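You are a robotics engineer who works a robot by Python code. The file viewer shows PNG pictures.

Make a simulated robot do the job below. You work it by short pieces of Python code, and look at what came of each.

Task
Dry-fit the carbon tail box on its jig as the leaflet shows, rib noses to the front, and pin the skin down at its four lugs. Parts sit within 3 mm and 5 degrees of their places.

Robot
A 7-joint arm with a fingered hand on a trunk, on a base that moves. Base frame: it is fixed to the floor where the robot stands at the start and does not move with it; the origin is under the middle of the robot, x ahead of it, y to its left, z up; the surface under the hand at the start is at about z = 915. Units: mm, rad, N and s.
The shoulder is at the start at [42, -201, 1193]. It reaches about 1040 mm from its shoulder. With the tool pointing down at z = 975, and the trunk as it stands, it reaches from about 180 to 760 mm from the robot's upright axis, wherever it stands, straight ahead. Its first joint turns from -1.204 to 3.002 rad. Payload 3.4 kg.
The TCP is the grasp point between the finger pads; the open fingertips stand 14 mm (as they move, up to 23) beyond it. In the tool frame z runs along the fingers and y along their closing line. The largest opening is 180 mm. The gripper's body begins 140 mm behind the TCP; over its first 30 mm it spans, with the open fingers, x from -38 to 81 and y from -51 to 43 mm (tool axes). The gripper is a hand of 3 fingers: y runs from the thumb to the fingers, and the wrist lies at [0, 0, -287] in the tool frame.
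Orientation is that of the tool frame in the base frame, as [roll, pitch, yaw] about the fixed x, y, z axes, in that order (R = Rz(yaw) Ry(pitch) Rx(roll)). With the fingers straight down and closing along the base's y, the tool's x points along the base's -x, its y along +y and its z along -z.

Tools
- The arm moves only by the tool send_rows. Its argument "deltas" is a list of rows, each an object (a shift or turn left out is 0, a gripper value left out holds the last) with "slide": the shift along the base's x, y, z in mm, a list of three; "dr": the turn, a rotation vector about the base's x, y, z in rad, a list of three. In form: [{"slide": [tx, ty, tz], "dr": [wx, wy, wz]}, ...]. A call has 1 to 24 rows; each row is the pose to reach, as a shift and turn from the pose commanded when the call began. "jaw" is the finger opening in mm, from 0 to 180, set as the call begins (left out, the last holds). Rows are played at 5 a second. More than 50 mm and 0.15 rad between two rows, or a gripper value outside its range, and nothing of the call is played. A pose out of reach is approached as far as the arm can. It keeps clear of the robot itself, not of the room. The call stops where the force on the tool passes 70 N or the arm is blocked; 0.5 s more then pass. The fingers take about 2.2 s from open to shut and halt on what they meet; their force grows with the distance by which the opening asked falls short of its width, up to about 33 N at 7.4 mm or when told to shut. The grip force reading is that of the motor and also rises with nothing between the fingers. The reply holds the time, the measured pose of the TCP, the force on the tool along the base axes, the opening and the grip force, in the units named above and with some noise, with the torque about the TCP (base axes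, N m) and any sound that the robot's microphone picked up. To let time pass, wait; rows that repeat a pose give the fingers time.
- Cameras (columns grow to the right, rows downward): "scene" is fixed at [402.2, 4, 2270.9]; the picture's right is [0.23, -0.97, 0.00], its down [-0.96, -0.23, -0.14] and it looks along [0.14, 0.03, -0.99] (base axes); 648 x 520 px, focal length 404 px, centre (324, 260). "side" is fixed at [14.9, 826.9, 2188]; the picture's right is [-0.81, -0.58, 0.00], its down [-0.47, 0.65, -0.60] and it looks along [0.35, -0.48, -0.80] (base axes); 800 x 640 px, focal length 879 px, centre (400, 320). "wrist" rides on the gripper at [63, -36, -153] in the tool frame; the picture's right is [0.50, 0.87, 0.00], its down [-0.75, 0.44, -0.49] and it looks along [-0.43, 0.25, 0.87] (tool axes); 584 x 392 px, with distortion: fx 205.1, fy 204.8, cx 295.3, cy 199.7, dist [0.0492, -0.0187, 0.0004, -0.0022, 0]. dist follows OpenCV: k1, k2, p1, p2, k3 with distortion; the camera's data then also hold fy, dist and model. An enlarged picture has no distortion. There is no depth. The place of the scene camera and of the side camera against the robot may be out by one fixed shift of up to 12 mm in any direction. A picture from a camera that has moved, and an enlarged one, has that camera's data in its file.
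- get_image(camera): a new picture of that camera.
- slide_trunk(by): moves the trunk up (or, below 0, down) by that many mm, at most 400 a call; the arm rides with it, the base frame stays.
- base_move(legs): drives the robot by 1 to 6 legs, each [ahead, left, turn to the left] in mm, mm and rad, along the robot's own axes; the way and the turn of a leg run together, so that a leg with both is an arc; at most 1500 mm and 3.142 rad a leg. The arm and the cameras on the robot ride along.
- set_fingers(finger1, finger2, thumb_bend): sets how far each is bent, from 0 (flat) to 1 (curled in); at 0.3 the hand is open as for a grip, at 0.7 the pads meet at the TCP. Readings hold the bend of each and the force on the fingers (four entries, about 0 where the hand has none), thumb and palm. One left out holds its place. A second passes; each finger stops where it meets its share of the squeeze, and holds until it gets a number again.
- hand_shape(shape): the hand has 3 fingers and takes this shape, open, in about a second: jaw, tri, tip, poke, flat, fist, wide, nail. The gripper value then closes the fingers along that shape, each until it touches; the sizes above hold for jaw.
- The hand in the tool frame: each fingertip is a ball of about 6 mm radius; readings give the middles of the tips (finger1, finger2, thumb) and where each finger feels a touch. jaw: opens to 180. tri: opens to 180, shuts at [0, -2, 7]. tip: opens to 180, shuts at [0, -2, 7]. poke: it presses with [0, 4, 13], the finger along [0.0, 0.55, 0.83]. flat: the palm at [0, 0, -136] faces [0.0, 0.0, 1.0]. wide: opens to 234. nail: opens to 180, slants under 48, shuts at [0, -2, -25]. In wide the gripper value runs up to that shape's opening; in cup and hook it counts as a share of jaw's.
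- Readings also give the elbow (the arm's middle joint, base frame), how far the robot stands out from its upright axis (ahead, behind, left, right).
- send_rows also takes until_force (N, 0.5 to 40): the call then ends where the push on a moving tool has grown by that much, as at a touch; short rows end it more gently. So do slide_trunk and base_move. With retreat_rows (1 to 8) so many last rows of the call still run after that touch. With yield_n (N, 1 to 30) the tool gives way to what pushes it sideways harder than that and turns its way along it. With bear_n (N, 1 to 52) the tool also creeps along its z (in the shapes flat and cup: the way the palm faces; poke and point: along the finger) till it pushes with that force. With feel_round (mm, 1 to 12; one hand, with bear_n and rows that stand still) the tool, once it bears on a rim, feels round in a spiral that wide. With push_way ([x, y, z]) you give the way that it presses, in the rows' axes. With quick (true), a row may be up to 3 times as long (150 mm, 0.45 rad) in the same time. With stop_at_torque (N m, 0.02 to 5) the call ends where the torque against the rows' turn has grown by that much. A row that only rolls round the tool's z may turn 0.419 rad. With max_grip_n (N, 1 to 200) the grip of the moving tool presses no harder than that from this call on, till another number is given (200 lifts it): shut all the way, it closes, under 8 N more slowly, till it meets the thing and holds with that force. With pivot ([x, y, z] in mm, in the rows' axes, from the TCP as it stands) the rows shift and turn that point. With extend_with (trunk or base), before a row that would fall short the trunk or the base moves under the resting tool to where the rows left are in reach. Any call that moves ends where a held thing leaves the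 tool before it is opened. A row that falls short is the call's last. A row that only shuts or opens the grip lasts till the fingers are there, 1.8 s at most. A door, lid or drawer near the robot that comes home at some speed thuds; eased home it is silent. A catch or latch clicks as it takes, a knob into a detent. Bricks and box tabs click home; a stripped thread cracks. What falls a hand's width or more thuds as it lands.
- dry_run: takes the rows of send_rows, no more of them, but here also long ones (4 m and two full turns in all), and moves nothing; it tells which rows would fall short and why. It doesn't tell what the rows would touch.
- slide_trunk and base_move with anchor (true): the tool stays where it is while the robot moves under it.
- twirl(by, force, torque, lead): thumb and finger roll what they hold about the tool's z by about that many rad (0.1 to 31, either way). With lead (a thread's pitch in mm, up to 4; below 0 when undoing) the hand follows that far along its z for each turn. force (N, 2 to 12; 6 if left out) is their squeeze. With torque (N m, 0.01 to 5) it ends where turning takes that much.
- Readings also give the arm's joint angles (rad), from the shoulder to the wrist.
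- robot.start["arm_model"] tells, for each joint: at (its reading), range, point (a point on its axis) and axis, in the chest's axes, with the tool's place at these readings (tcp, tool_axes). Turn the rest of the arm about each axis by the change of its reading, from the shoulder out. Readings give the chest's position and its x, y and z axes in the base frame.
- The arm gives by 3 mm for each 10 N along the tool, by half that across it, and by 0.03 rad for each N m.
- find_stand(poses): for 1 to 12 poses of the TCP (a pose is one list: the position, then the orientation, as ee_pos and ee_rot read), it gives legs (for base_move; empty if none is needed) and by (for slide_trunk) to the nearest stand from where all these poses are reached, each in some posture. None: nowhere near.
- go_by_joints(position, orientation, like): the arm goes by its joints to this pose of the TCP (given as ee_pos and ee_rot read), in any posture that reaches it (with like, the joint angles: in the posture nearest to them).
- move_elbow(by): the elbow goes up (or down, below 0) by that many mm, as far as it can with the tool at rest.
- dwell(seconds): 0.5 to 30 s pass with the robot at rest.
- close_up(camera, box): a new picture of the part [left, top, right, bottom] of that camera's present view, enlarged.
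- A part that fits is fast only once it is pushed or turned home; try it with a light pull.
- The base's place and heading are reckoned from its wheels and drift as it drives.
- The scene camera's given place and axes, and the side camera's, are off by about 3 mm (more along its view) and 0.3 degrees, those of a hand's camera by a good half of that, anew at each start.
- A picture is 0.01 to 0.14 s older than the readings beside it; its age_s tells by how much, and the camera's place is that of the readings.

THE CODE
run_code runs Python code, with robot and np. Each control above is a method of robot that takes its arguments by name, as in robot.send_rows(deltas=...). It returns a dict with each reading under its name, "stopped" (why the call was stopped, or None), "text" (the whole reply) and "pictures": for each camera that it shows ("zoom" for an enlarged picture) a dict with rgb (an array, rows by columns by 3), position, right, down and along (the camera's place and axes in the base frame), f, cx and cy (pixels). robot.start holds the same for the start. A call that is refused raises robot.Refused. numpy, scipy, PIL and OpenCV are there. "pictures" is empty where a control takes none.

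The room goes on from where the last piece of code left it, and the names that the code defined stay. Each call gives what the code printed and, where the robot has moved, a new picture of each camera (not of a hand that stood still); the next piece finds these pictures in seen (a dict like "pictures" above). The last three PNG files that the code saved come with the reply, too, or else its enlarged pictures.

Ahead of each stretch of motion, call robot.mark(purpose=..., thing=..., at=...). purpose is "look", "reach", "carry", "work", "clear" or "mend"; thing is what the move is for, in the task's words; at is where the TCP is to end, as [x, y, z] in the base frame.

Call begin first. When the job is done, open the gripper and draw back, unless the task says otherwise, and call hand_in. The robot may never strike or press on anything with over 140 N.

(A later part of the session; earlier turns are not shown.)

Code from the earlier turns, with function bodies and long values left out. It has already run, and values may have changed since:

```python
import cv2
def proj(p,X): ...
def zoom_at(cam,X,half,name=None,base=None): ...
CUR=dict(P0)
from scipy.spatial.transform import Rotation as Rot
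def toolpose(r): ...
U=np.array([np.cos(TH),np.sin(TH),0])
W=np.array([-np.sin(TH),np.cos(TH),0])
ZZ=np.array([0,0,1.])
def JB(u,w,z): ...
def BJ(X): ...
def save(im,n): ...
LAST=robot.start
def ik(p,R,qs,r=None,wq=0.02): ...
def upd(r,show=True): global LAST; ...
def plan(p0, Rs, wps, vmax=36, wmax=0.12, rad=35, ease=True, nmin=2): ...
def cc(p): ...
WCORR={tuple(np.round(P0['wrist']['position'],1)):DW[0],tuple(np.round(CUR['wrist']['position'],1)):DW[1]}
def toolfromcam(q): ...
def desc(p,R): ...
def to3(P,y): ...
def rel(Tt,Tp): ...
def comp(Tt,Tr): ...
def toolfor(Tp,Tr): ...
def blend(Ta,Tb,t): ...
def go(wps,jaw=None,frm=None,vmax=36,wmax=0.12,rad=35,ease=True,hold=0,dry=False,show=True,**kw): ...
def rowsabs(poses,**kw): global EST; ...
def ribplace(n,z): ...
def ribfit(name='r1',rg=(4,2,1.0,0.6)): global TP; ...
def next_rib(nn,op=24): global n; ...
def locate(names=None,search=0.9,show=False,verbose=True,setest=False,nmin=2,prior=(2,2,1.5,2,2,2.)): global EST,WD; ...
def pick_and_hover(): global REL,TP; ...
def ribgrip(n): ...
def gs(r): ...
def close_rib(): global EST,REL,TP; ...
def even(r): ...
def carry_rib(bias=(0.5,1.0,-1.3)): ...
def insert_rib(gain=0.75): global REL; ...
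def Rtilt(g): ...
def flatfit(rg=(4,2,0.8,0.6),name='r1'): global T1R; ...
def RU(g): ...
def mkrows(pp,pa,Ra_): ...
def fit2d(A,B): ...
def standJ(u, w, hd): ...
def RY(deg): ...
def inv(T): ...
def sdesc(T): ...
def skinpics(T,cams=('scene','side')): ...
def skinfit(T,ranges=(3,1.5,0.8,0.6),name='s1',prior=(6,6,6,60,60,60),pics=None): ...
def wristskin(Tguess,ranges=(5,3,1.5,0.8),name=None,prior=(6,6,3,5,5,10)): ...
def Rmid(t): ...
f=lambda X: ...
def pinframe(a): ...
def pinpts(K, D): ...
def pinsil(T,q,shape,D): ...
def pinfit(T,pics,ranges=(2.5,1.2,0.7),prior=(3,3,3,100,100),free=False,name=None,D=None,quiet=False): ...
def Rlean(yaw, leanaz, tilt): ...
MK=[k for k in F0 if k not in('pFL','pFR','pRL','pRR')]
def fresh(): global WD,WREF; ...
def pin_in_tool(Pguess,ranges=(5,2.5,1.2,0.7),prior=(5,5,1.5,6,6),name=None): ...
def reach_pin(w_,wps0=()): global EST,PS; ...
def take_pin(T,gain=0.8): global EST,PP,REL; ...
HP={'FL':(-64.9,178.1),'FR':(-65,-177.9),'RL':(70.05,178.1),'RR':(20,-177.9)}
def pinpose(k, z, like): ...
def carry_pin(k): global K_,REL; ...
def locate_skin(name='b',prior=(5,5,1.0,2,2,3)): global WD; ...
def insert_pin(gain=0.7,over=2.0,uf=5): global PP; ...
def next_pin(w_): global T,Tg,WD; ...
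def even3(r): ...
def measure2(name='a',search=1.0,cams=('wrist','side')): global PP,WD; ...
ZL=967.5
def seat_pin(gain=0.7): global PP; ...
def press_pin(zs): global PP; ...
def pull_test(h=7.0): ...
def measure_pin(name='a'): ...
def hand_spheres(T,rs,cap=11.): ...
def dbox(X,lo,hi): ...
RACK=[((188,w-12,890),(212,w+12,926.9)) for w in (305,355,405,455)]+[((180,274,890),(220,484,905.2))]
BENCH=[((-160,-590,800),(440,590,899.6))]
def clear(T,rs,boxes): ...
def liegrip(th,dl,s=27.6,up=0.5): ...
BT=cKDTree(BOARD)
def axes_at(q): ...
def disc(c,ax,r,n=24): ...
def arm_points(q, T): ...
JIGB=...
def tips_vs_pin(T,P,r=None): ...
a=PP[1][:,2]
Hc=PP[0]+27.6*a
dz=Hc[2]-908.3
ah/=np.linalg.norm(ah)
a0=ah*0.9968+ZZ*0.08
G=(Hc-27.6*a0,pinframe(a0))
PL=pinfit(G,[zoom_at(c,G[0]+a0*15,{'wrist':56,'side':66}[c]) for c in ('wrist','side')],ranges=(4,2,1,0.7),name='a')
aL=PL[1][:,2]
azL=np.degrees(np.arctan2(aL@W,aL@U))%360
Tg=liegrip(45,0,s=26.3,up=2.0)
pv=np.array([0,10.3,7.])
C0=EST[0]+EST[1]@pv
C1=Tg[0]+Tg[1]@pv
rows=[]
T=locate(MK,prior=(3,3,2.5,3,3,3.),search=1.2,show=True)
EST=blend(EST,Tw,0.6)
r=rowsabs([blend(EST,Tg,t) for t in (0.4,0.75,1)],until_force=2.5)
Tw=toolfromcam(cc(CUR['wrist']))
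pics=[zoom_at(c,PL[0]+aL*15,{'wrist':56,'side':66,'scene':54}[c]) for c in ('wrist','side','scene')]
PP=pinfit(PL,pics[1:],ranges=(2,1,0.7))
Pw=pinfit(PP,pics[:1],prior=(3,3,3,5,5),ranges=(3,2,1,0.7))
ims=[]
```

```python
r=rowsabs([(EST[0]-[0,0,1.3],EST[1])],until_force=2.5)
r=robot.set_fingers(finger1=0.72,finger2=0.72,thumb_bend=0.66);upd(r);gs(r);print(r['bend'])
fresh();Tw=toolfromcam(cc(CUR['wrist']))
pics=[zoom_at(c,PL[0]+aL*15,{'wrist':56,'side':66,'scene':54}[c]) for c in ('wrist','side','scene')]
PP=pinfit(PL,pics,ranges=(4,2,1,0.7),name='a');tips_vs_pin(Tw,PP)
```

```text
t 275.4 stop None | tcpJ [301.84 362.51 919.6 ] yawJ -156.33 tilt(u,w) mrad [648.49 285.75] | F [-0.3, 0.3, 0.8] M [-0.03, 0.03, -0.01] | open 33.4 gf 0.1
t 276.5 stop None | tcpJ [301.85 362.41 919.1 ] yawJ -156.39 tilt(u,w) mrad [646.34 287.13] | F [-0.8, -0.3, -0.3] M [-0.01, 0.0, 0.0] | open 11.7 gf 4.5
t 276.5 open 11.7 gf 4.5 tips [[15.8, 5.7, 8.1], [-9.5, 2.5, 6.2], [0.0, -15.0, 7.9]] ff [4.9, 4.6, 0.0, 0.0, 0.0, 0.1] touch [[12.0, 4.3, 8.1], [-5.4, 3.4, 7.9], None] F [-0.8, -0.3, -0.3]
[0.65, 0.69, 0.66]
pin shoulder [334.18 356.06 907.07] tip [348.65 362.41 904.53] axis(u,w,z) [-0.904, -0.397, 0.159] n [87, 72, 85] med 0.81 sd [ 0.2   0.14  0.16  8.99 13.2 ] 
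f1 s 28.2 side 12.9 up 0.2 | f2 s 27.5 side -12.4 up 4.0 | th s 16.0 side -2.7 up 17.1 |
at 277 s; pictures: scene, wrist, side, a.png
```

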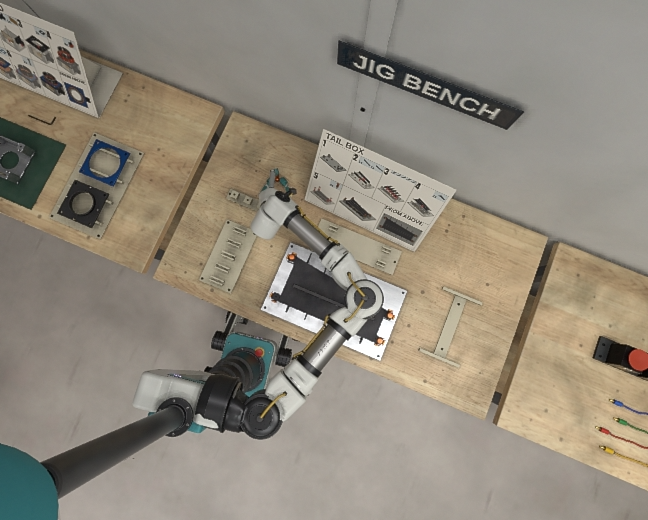

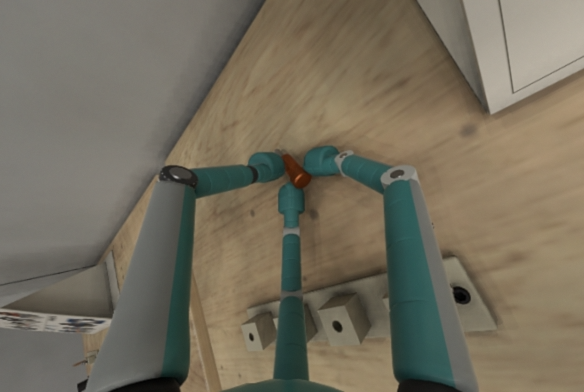

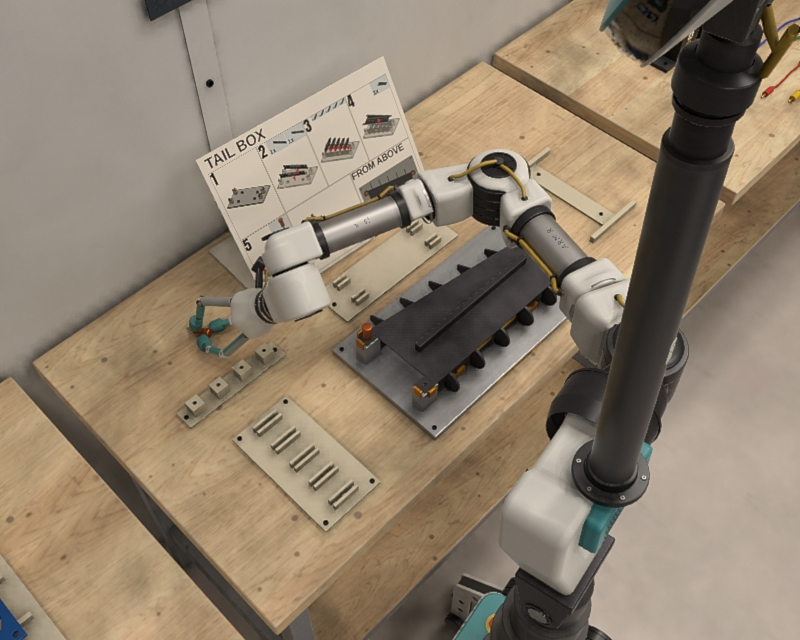

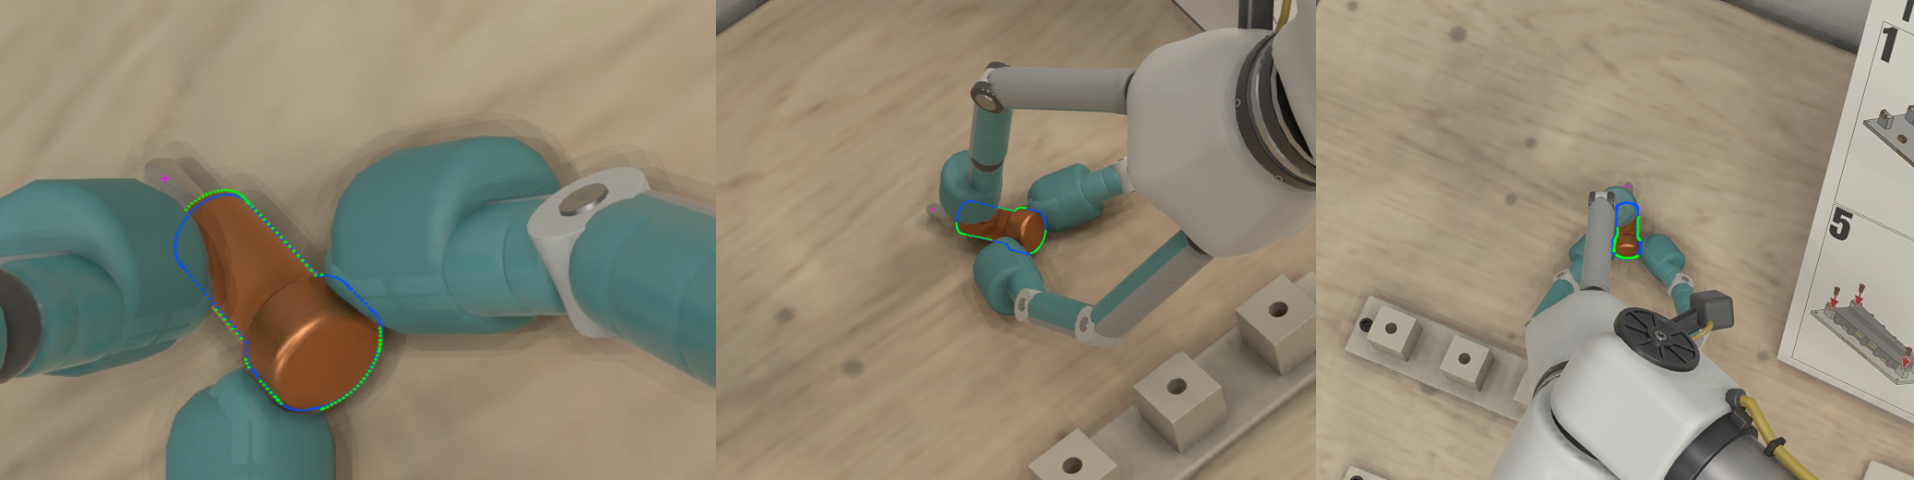

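```python
robot.mark(purpose='carry',thing='pin',at=[float(v) for v in JB(-57,176,1003)])
EST=blend(EST,Tw,0.5);REL=rel(Tw,PP)
r=rowsabs([(EST[0]+[0,0,h],EST[1]) for h in (2,6,12,18,22)]);gs(r)
fresh();Tw=toolfromcam(cc(CUR['wrist']));G=comp(Tw,REL)
pics=[zoom_at(c,G[0]+G[1][:,2]*15,{'wrist':56,'side':66,'scene':54}[c]) for c in ('wrist','side','scene')]
PP=pinfit(G,pics,ranges=(4,2,1,0.7),name='a');tips_vs_pin(Tw,PP);REL=rel(Tw,PP);print(REL[0],REL[1][:,2])
def tool_upright(z,az,REL,T0=None):
    T0=T0 or EST;P=pinpose('FL',z,comp(T0,REL));T_=toolfor(P,REL);t=-T_[1][:,2]
    Rz_=Rot.from_rotvec([0,0,np.radians(az)-np.arctan2(t@W,t@U)]).as_matrix()
    return toolfor((P[0],Rz_@P[1]),REL)
Th=tool_upright(ZL+23,-16,REL);print(desc(*Th),np.degrees(np.arccos(-Th[1][2,2])))
Rm=lambda t:blend(EST,Th,t)[1]
wps=[(JB(285,345,985),Rm(0.08)),(JB(90,300,1060),Rm(0.62)),(Th[0]+[0,0,32]+10*W,Rm(0.99)),Th]
pts=plan(*EST,wps,vmax=30,wmax=0.11,rad=40);print(len(pts));q=np.array(LAST['joint angles'])
for T_ in pts:
    q,e=ik(*T_,q);X=np.array([BJ(x) for x in arm_points(q,T_)]);P=comp(T_,REL);tip=BJ(P[0]-16*P[1][:,2])
    print(BJ(T_[0]).round(),'tip',tip.round(),'hand',min(clear(T_,(15,15,15),RACK+JIGB).values()),'board %.0f'%BT.query(X)[0].min(),q.round(2),round(e,1))
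```

```text
t 277.9 stop None | tcpJ [300.05 363.55 941.1 ] yawJ -156.45 tilt(u,w) mrad [645.25 284.34] | F [0.2, 0.1, 0.6] M [-0.01, 0.0, 0.0] | open 6.8 gf 4.4
t 277.9 open 6.8 gf 4.4 tips [[14.6, 1.1, 7.5], [-10.0, 8.1, 8.7], [0.0, -15.0, 7.9]] ff [4.7, 4.5, 0.1, 0.0, 0.0, 0.1] touch [[11.2, 1.1, 7.1], [-6.8, 6.4, 7.8], None] F [0.2, 0.1, 0.6]
pin shoulder [330.73 361.66 927.33] tip [343.47 370.84 924.25] axis(u,w,z) [-0.796, -0.574, 0.192] n [72, 89, 80] med 0.73 sd [ 0.2   0.24  0.15 14.01 12.19] 
f1 s 26.9 side 13.3 up 2.1 | f2 s 24.3 side -11.6 up -3.3 | th s 14.7 side 1.7 up 15.8 | 
[-4.17 -9.57 28.41] [ 0.22  0.54 -0.81]
J [ -57.23  175.67 1019.67] yaw 137.23 tilt [-559.4   160.41] 35.58768052663852
20
[302. 347. 952.] tip [337. 370. 935.] hand 39.8 board 115 [ 1.64  0.6  -1.59  1.63 -2.17  1.06  0.98] 0.0
[291. 345. 970.] tip [326. 367. 951.] hand 50.7 board 131 [ 1.68  0.59 -1.57  1.62 -2.09  1.13  0.99] 0.0
[273. 342. 987.] tip [308. 361. 964.] hand 58.0 board 150 [ 1.71  0.58 -1.55  1.62 -2.    1.23  1.01] 0.0
[252. 337. 998.] tip [286. 355. 972.] hand 59.7 board 167 [ 1.73  0.57 -1.53  1.61 -1.91  1.31  1.05] 0.0
[ 230.  332. 1006.] tip [262. 348. 978.] hand 60.4 board 183 [ 1.75  0.56 -1.52  1.6  -1.83  1.39  1.09] 0.0
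[ 208.  327. 1015.] tip [239. 340. 983.] hand 68.5 board 198 [ 1.77  0.55 -1.5   1.58 -1.75  1.47  1.14] 0.0
[ 186.  322. 1023.] tip [214. 333. 989.] hand 78.3 board 213 [ 1.78  0.54 -1.49  1.57 -1.67  1.54  1.19] 0.0
[ 164.  317. 1032.] tip [190. 327. 995.] hand 93.4 board 227 [ 1.79  0.54 -1.47  1.55 -1.6   1.6   1.24] 0.0
[ 142.  312. 1040.] tip [ 165.  320. 1002.] hand 100.9 board 240 [ 1.79  0.54 -1.46  1.54 -1.52  1.66  1.3 ] 0.0
[ 120.  307. 1049.] tip [ 140.  313. 1008.] hand 98.6 board 250 [ 1.8   0.54 -1.45  1.53 -1.44  1.71  1.37] 0.0
[  97.  299. 1055.] tip [ 114.  305. 1013.] hand 97.7 board 249 [ 1.79  0.55 -1.44  1.53 -1.37  1.75  1.43] 0.0
[  75.  287. 1058.] tip [  89.  291. 1015.] hand 91.7 board 246 [ 1.78  0.58 -1.44  1.55 -1.3   1.78  1.5 ] 0.0
[  52.  270. 1058.] tip [  62.  274. 1013.] hand 80.4 board 241 [ 1.76  0.62 -1.44  1.59 -1.23  1.8   1.57] 0.0
[  29.  252. 1057.] tip [  36.  255. 1011.] hand 63.5 board 237 [ 1.74  0.68 -1.43  1.63 -1.17  1.81  1.63] 0.0
[   6.  235. 1055.] tip [   9.  237. 1010.] hand 53.4 board 234 [ 1.72  0.74 -1.43  1.67 -1.1   1.82  1.69] 0.0
[ -17.  217. 1054.] tip [ -18.  219. 1008.] hand 55.5 board 230 [ 1.69  0.8  -1.44  1.72 -1.04  1.82  1.75] 0.0
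[ -38.  200. 1051.] tip [ -43.  202. 1005.] hand 59.0 board 225 [ 1.66  0.86 -1.44  1.77 -0.98  1.81  1.79] 0.0
[ -54.  185. 1042.] tip [-60. 188. 997.] hand 42.5 board 218 [ 1.63  0.92 -1.45  1.8  -0.95  1.8   1.81] 0.0
[ -57.  178. 1028.] tip [-65. 181. 983.] hand 27.4 board 209 [ 1.6   0.94 -1.46  1.82 -0.96  1.79  1.8 ] 0.0
[ -57.  176. 1020.] tip [-65. 178. 974.] hand 18.5 board 203 [ 1.59  0.95 -1.47  1.82 -0.97  1.78  1.79] 0.0
at 278 s; pictures: scene, wrist, side, a.png
```

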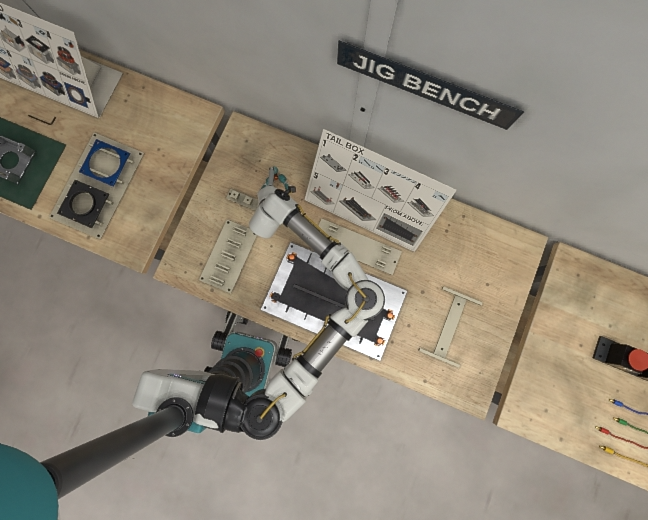

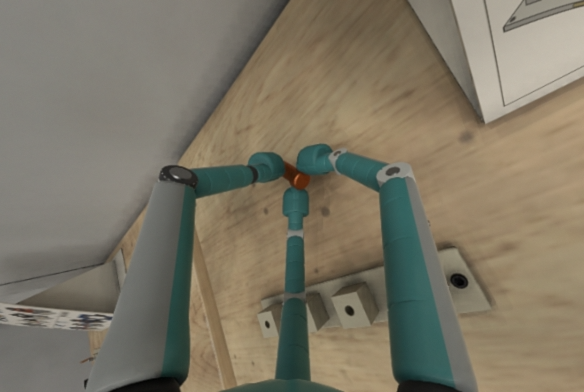

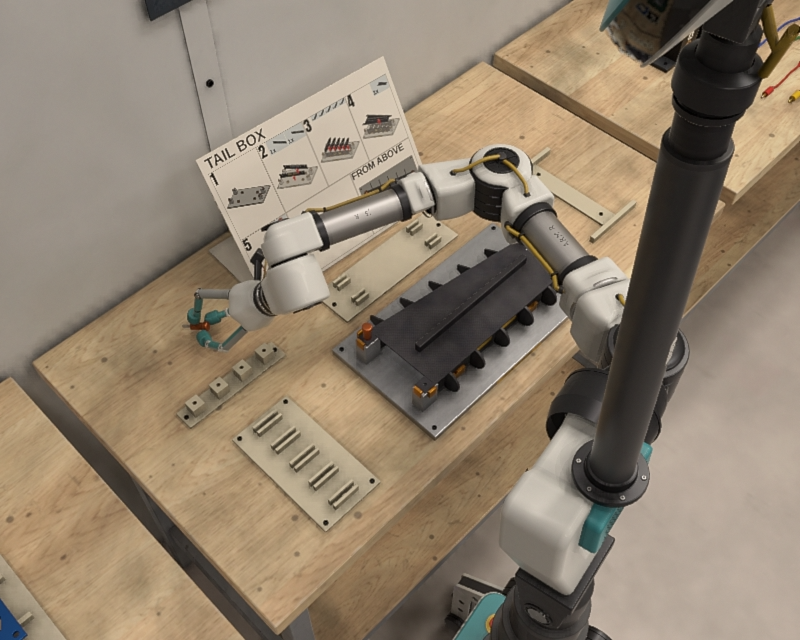

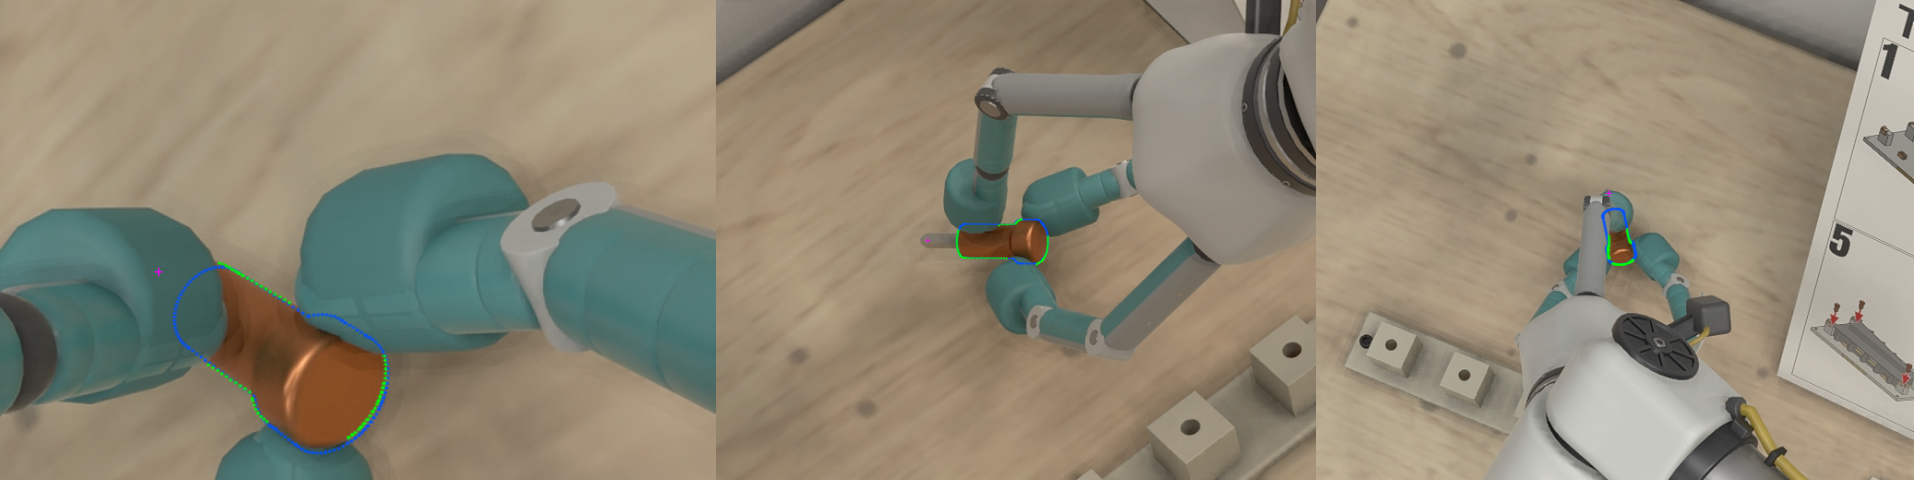

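```python
r0=robot.get_image(camera='wrist');print({k:r0.get(k) for k in ('time','fingertips','finger forces')})
r=rowsabs([(EST[0]+[0,0,h],EST[1]) for h in (1,3,5,6)],max_grip_n=11);gs(r)
fresh();Tw=toolfromcam(cc(CUR['wrist']));G=comp(Tw,REL)
pics=[zoom_at(c,G[0]+G[1][:,2]*15,{'wrist':56,'side':66,'scene':54}[c]) for c in ('wrist','side','scene')]
PP=pinfit(G,pics,ranges=(6,4,2,1,0.7),prior=(4,4,3,200,200),name='a');tips_vs_pin(Tw,PP);REL=rel(Tw,PP);print(REL[0],REL[1][:,2])
```

```text
{'time': None, 'fingertips': None, 'finger forces': None}
t 279.1 stop None | tcpJ [301.52 362.56 947.7 ] yawJ -156.33 tilt(u,w) mrad [646.55 284.9 ] | F [0.0, 1.0, -1.0] M [0.0, -0.01, 0.0] | open 6.8 gf 4.4
t 279.1 open 6.8 gf 4.4 tips [[14.6, 1.1, 7.5], [-10.0, 8.1, 8.7], [0.0, -15.0, 7.9]] ff [4.7, 4.5, 0.0, 0.0, 0.0, 0.0] touch [[10.6, 2.4, 7.2], [-6.0, 5.5, 7.5], None] F [0.0, 1.0, -1.0]
pin shoulder [331.09 361.7  934.4 ] tip [343.76 371.06 931.58] axis(u,w,z) [-0.792, -0.585, 0.177] n [71, 87, 78] med 0.41 sd [ 0.16  0.17  0.13 10.84 11.22] 
f1 s 27.1 side 12.8 up 1.5 | f2 s 24.3 side -12.1 up -3.9 | th s 14.6 side 1.4 up 15.1 | 
[ -4.05 -10.48  28.  ] [ 0.23  0.55 -0.8 ]
at 279 s; pictures: scene, wrist, side, a.png
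```

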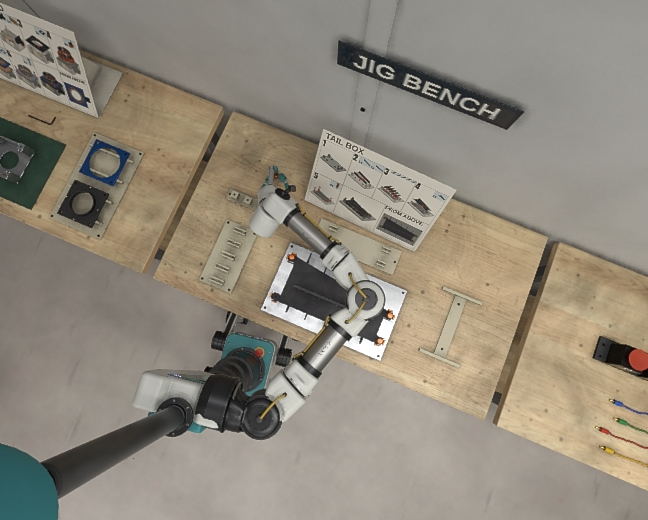

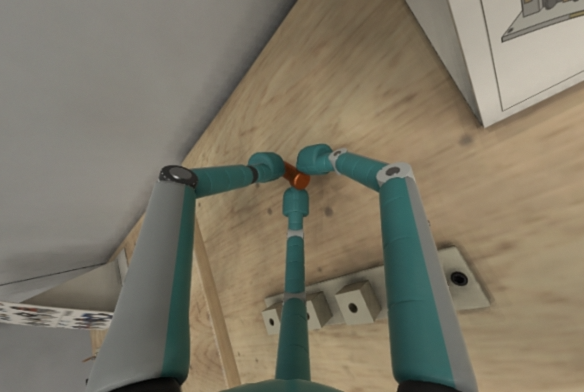

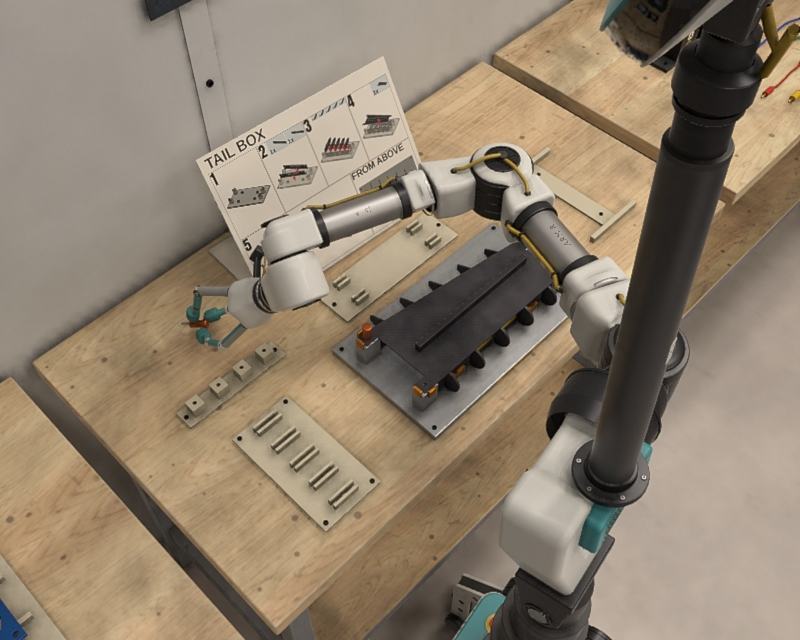

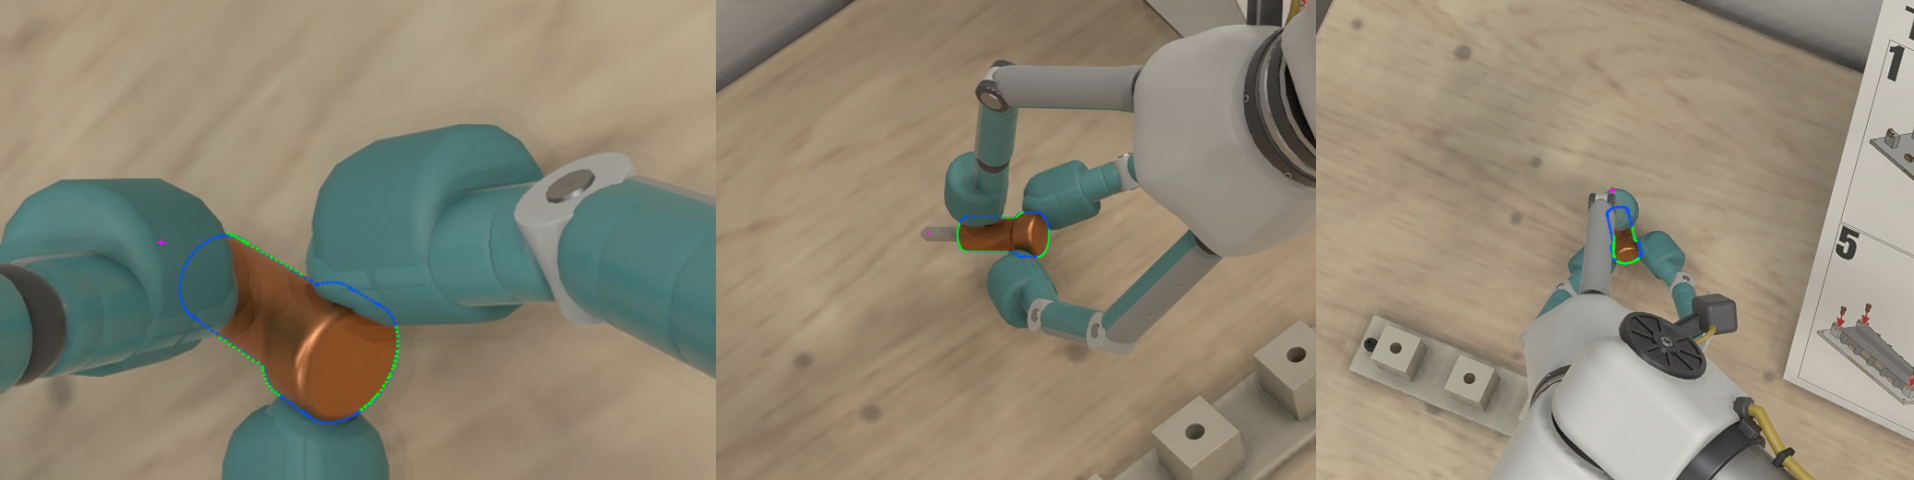

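```python
best=[]
for az in (-60,-45,-30,-16,-5,5):
    T_=tool_upright(ZL,az,REL);q,e=ik(*T_,np.array([1.59,0.95,-1.47,1.82,-0.97,1.78,1.79]));c=clear(T_,(14.6,13,15),JIGB);print(az,c,q.round(2),round(e,1))
```

```text
-60 {'ball': 9.3, 'cap': 4.6, 'link': 8.5} [ 1.53  1.33 -1.49  2.09 -1.    1.33  2.3 ] 0.0
-45 {'ball': 9.3, 'cap': 4.6, 'link': 8.5} [ 1.53  1.2  -1.48  1.98 -0.97  1.48  2.1 ] 0.0
-30 {'ball': 9.3, 'cap': 4.6, 'link': 2.4} [ 1.54  1.07 -1.48  1.88 -0.98  1.63  1.92] 0.0
-16 {'ball': 9.3, 'cap': 4.6, 'link': 0.3} [ 1.55  0.96 -1.49  1.81 -0.99  1.75  1.76] 0.0
-5 {'ball': 9.4, 'cap': 4.9, 'link': 8.5} [ 1.56  0.87 -1.5   1.76 -1.02  1.84  1.64] 0.0
5 {'ball': 9.6, 'cap': 5.4, 'link': 8.8} [ 1.57  0.79 -1.51  1.74 -1.04  1.91  1.53] 0.0
at 279 s; pictures: none, as the robot has not moved
```

```python
Th=tool_upright(ZL+25,-48,REL);print(desc(*Th))
wps=[(JB(285,345,985),Rm(0.07)),(JB(90,300,1058),Rm(0.6)),(Th[0]+[0,0,32]+10*W,Rm(0.99)),Th]
pts=plan(*EST,wps,vmax=28,wmax=0.105,rad=40);print(len(pts));q=np.array(LAST['joint angles']);mc=1e9
for T_ in pts:
    q,e=ik(*T_,q);mc=min(mc,min(clear(T_,(15,15,15),RACK+JIGB).values()));assert e<1
print(mc,q)
assert len(pts)<=24
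robot.mark(purpose='carry',thing='pin',at=[float(v) for v in Th[0]-[0,0,25]])
r=rowsabs(pts);gs(r);print(r['joint angles'])
fresh();T=locate(MK,prior=(5,5,2.5,3,3,3.),search=1.2,show=True)
if T is not None: WD=WCORR[tuple(np.round(CUR['wrist']['position'],1))]
Tw=toolfromcam(cc(CUR['wrist']));G=comp(Tw,REL)
pics=[zoom_at(c,G[0]+G[1][:,2]*10,{'wrist':56,'side':66,'scene':54}[c]) for c in ('wrist','side','scene')]
PP=pinfit(G,pics,ranges=(5,3,2,1,0.7),prior=(4,4,3,150,150),name='a');tips_vs_pin(Tw,PP);print(rel(Tw,PP)[0],rel(Tw,PP)[1][:,2])
```

```text
J [ -59.49  172.58 1021.66] yaw 104.36 tilt [-399.71  443.93]
24
29.6 [ 1.5   1.21 -1.37  1.99 -0.96  1.51  2.19]
t 284.3 stop None | tcpJ [ -62.74  184.22 1022.6 ] yawJ 105.51 tilt(u,w) mrad [-407.74  437.9 ] | F [-0.1, 0.5, 0.0] M [0.01, 0.01, 0.0] | open 6.7 gf 4.6
t 284.3 open 6.7 gf 4.6 tips [[15.5, -0.4, 6.4], [-10.0, 8.1, 8.7], [0.0, -15.0, 7.9]] ff [4.7, 4.5, 0.0, 0.0, 0.0, 0.0] touch [[10.6, 2.0, 6.2], [-6.4, 5.6, 8.0], None] F [-0.1, 0.5, 0.0]
[1.447, 1.173, -1.309, 2.009, -0.984, 1.515, 2.231]
d [  0.85 -10.45   0.78   1.11  -0.15 -15.58] sd [0.66 0.46 0.44 1.29 1.47 1.19] 
  res {'jsFL': (-0.1, -0.0), 'prH': (-0.2, 0.2), 'rrFL': (0.1, -0.1), 'rrFR': (0.1, -0.3), 'rrRL': (-0.5, 0.2), 'rrRR': (0.5, 0.2), 'srL': (0.4, -0.5)}
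est   J [ -59.49  172.58 1021.66] yaw 104.36 tilt [-399.71  443.93]
read  J [ -62.74  184.22 1022.6 ] yaw 105.51 tilt [-407.74  437.9 ]
pnp   J [ -60.62  175.45 1020.98] yaw 104.53 tilt [-399.34  446.3 ]
pin shoulder [-65.58 180.45 991.77] tip [-65.41 180.46 975.77] axis(u,w,z) [-0.01, -0.001, 1.0] n [71, 74, 65] med 0.49 sd [ 0.17  0.1   0.15  8.77 11.42] 
f1 s 27.5 side 7.5 up -11.7 | f2 s 24.3 side -8.6 up 9.7 | th s 14.5 side 13.9 up 4.0 | 
[ -4.2  -11.11  27.6 ] [ 0.24  0.55 -0.8 ]
at 284 s; pictures: scene, wrist, side, feat.png, a.png
```

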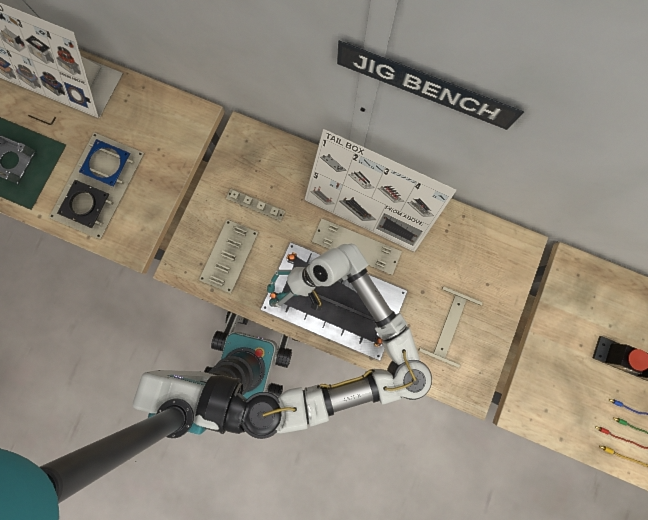

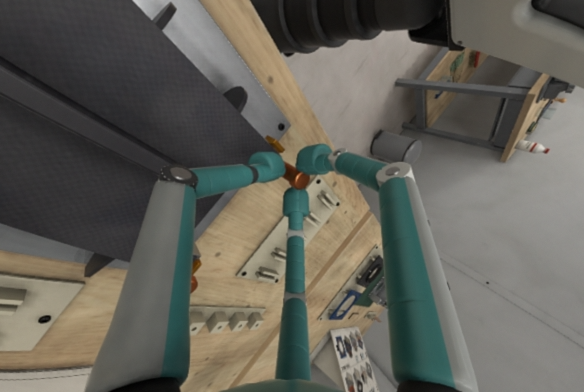

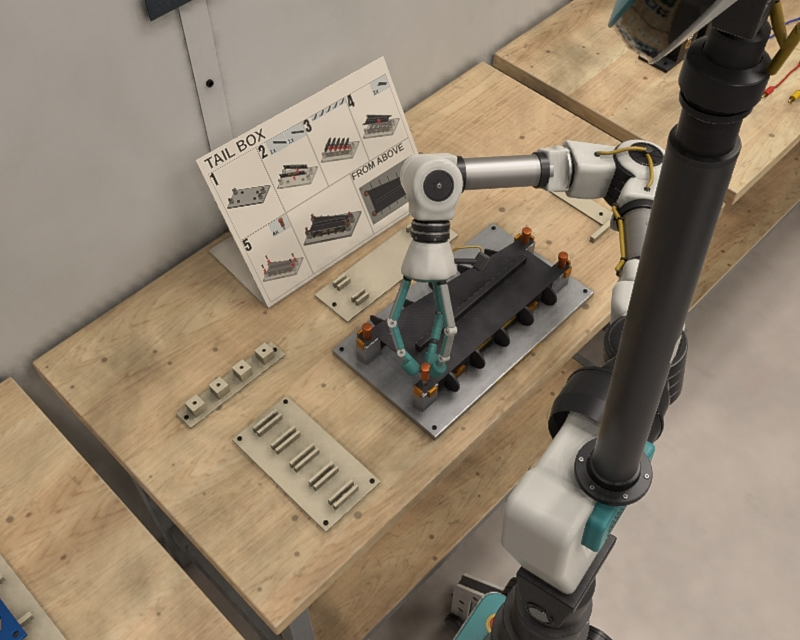

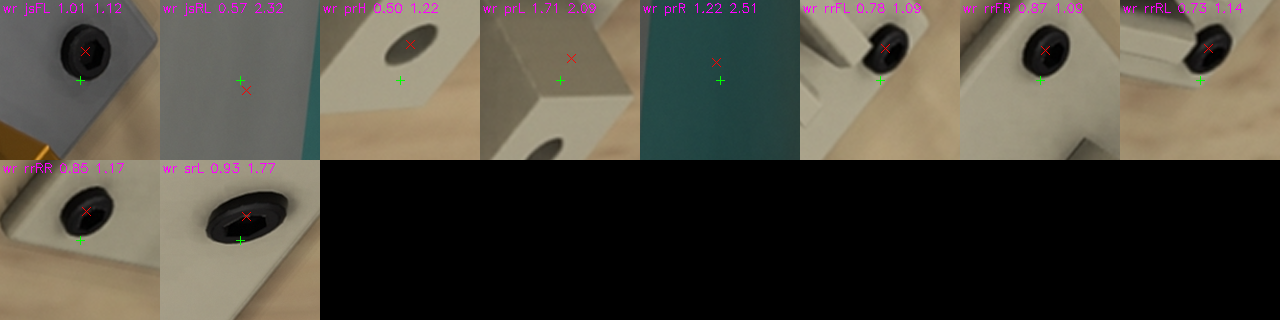

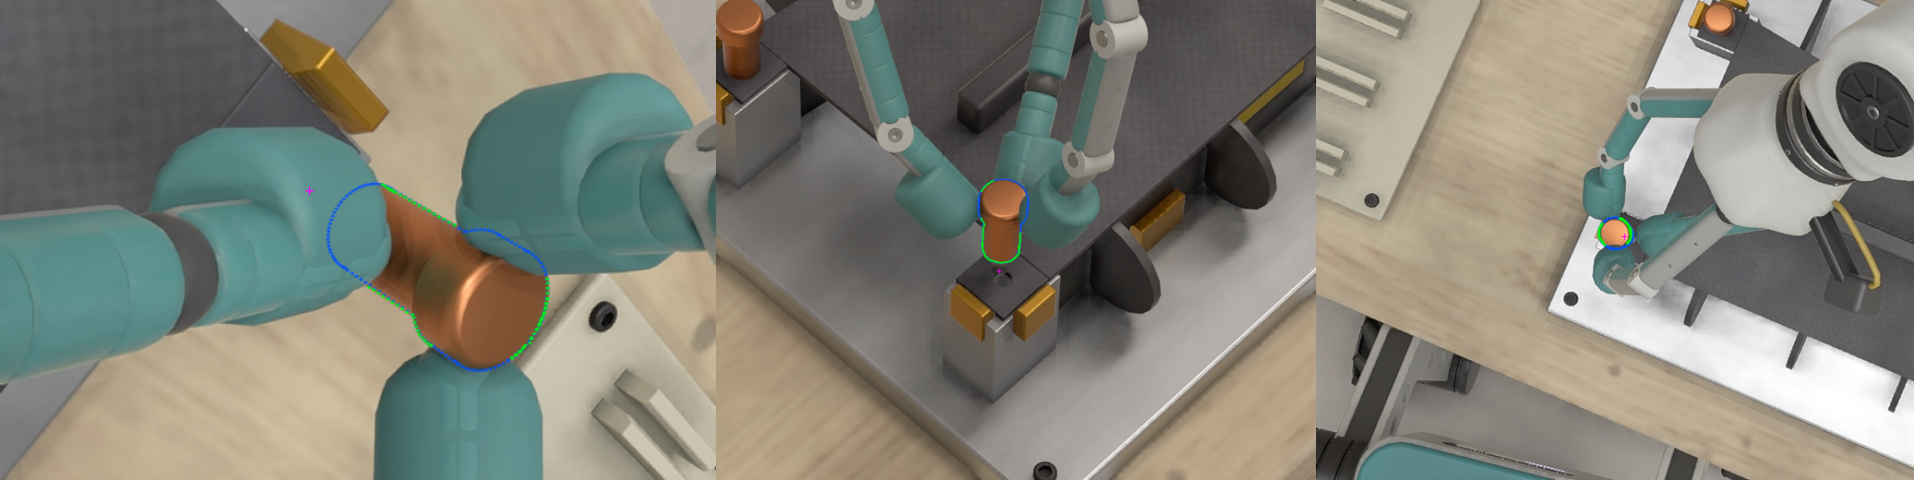

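```python
K_='FL'
def meas3(G,name='a',rg=(3,2,1,0.7)):
    global PP,WD
    fresh();T=locate(MK,prior=(3,3,2,2,2,2.),search=1.0,verbose=False)
    if T is not None: WD=WCORR[tuple(np.round(CUR['wrist']['position'],1))]
    pics=[zoom_at(c,G[0]+G[1][:,2]*10,{'wrist':56,'side':66,'scene':54}[c]) for c in ('wrist','side','scene')]
    PP=pinfit(G,pics,ranges=rg,prior=(3,3,3,100,100),name=name);tips_vs_pin(toolfromcam(cc(CUR['wrist'])),PP);return T
a=PP[1][:,2];err=JB(*HP[K_],0)-(PP[0]-14*a);err[2]=0
e=EST;d=0.9*err-[0,0,5.8]
r=rowsabs([(e[0]+0.9*err*s_-[0,0,5.8*t],e[1]) for s_,t in ((0.5,0.25),(0.9,0.65),(1,1))],until_force=2.5)
T=meas3((PP[0]+d,PP[1]))
```

```text
t 285.3 stop None | tcpJ [ -62.11  182.19 1015.8 ] yawJ 105.51 tilt(u,w) mrad [-407.74  437.9 ] | F [-0.2, -0.2, -0.5] M [0.01, -0.02, 0.02] | open 6.7 gf 4.4
est   J [ -59.02  170.46 1015.86] yaw 104.36 tilt [-399.71  443.93]
read  J [ -62.11  182.19 1015.8 ] yaw 105.51 tilt [-407.74  437.9 ]
pnp   J [ -60.05  172.53 1014.8 ] yaw 104.52 tilt [-398.62  445.57]
pin shoulder [-64.95 177.45 985.59] tip [-64.75 177.45 969.59] axis(u,w,z) [-0.013, -0.0, 1.0] n [70, 75, 56] med 0.53 sd [ 0.22  0.1   0.17  8.44 13.71] 
f1 s 27.6 side 8.3 up -11.1 | f2 s 24.3 side -9.3 up 9.0 | th s 14.5 side 13.5 up 5.0 |
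at 285 s; pictures: scene, wrist, side, a.png
```

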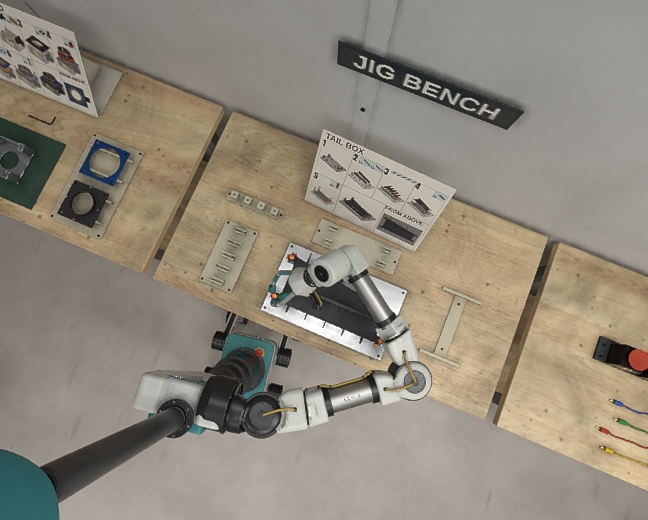

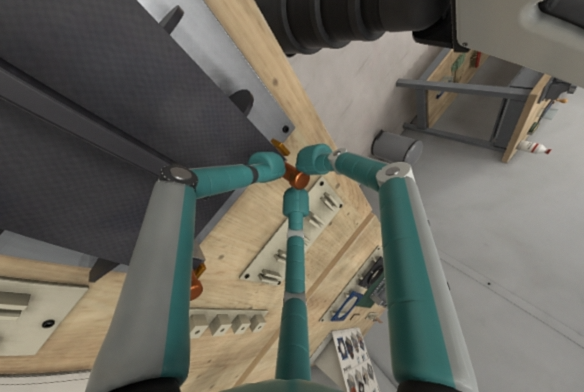

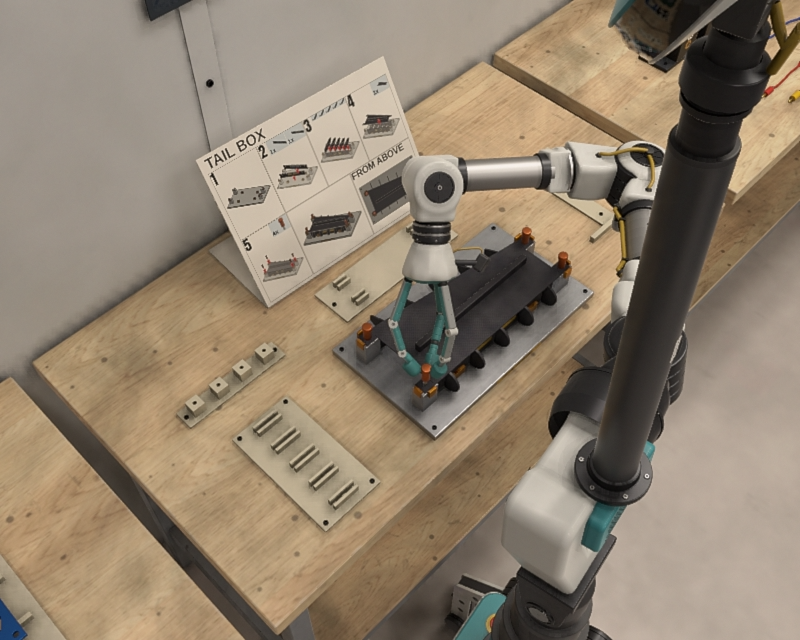

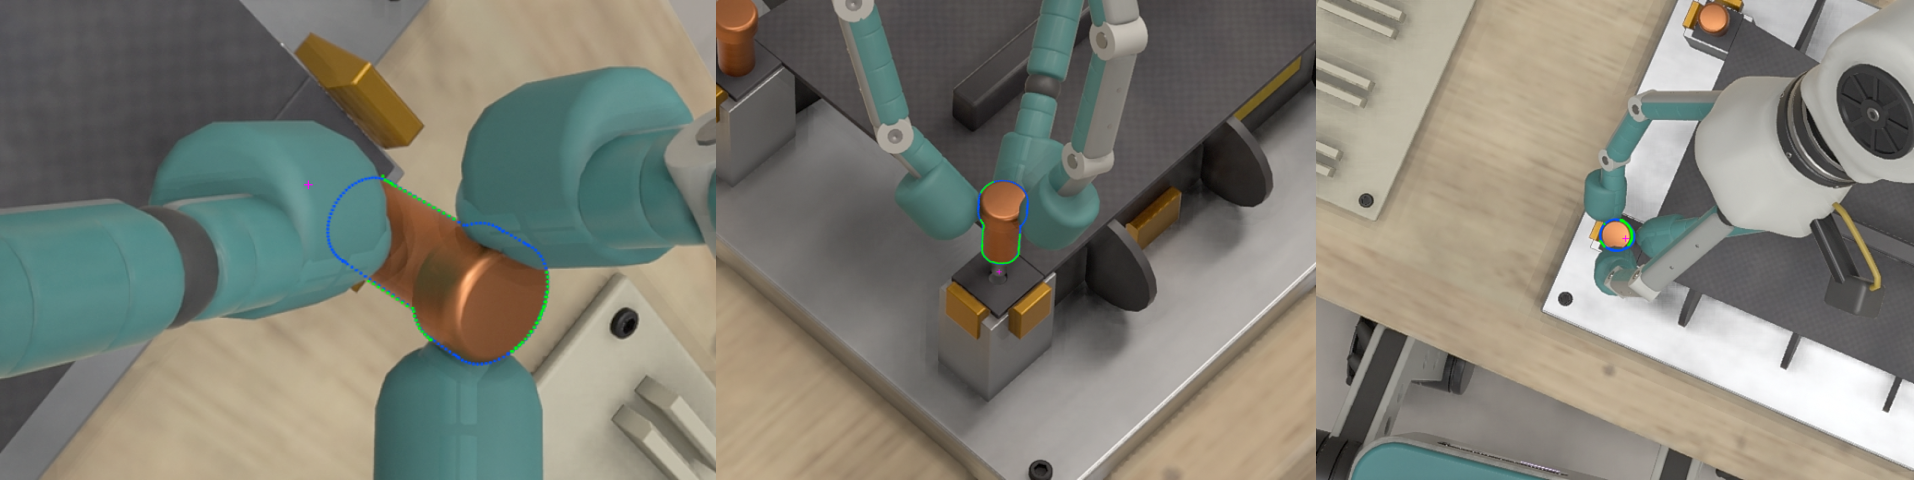

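```python
a=PP[1][:,2];err=JB(*HP[K_],0)-(PP[0]-14*a);err[2]=0
e=EST;z0=toolpose(LAST)[0][2];P0=PP
r=rowsabs([(e[0]+0.7*err-[0,0,h],e[1]) for h in (1.5,4,7,10,12.5,14.5)],until_force=4);gs(r)
went=z0-toolpose(r)[0][2];print(went)
T=meas3((P0[0]+0.7*err-[0,0,went-1],P0[1]),rg=(4,2,1,0.7))
```

```text
t 286.9 stop stopped in row 6: the force on the tool changed by as much as was asked; the commanded pose now lies on the row's line, as far along as the tool got | tcpJ [ -61.19  182.13 1007.7 ] yawJ 105.54 tilt(u,w) mrad [-405.62  438.17] | F [0.0, -0.4, -2.1] M [0.0, 0.02, -0.03] | open 5.7 gf 4.4
t 286.9 open 5.7 gf 4.4 tips [[13.9, 0.2, 6.2], [-10.0, 8.1, 8.7], [0.0, -15.0, 7.9]] ff [4.5, 4.0, 0.0, 0.0, 0.0, 0.0] touch [[9.5, 0.4, 7.5], [-5.9, 6.1, 8.0], None] F [0.0, -0.4, -2.1]
8.099999999999909
Traceback (most recent call last):
  File "code67", line 6, in locate
    g,t=gather('wrist',names or list(F0),0,search=search)
        ~~~~~~^^^^^^^^^^^^^^^^^^^^^^^^^^^^^^^^^^^^^^^^^^^
  File "code25", line 24, in gather
    X=F0[k];q=cc(CUR[cam])
              ~~^^^^^^^^^^
  File "code29", line 4, in cc
    cam=camof(p)
  File "code11", line 12, in camof
    if np.linalg.norm(p['position']-P0['scene']['position'])<1: return 'scene'
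                                    ~~^^^^^^^^^
TypeError: tuple indices must be integers or slices, not str
at 287 s; pictures: scene, wrist, side
```

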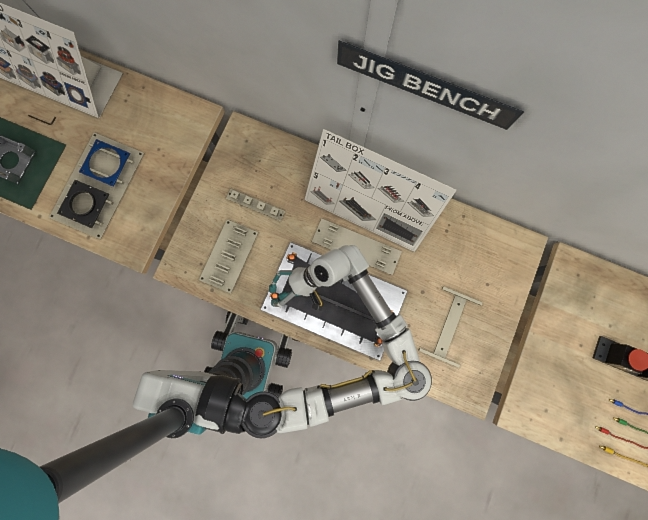

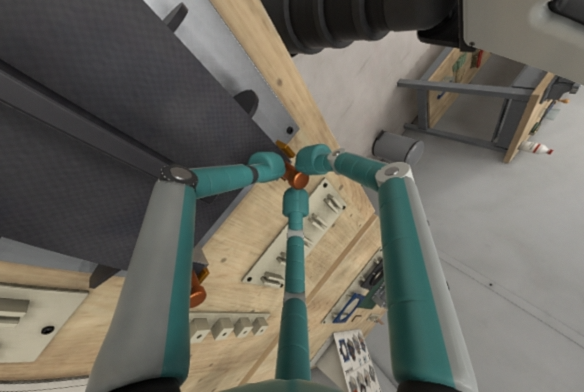

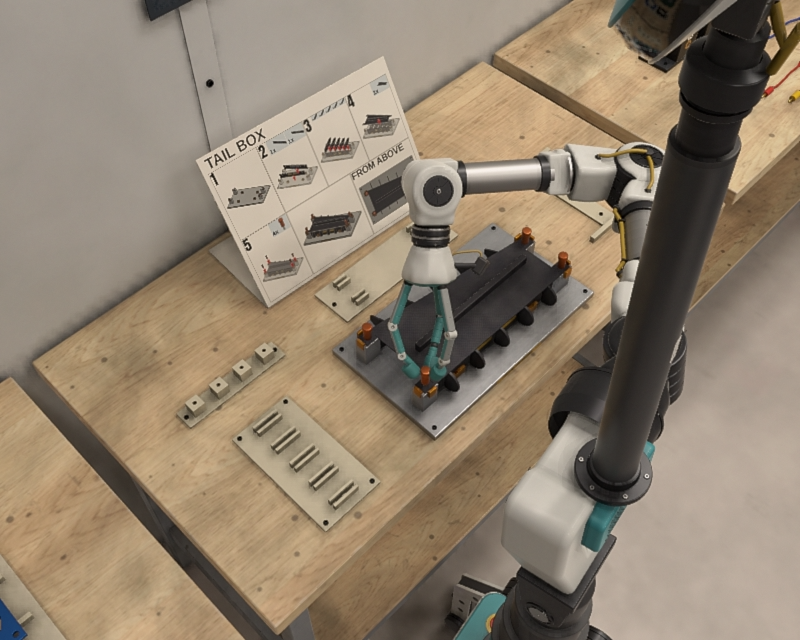

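```python
Pprev=P0;P0=robot.start['pictures']
T=meas3((Pprev[0]+0.7*err-[0,0,went],Pprev[1]),rg=(4,2,1,0.7))
```

```text
est   J [ -58.1   170.4  1007.76] yaw 104.39 tilt [-397.59  444.19]
read  J [ -61.19  182.13 1007.7 ] yaw 105.54 tilt [-405.62  438.17]
pnp   J [ -59.16  172.59 1006.68] yaw 104.53 tilt [-398.5   444.62]
pin shoulder [-65.07 178.5  976.88] tip [-65.72 179.18 960.91] axis(u,w,z) [0.041, -0.042, 0.998] n [70, 78, 67] med 0.41 sd [ 0.19  0.1   0.16  7.47 13.04] 
f1 s 28.1 side -12.3 up 1.9 | f2 s 25.0 side 12.8 up 0.8 | th s 16.0 side -5.8 up -13.6 |
at 287 s; pictures: a.png
```

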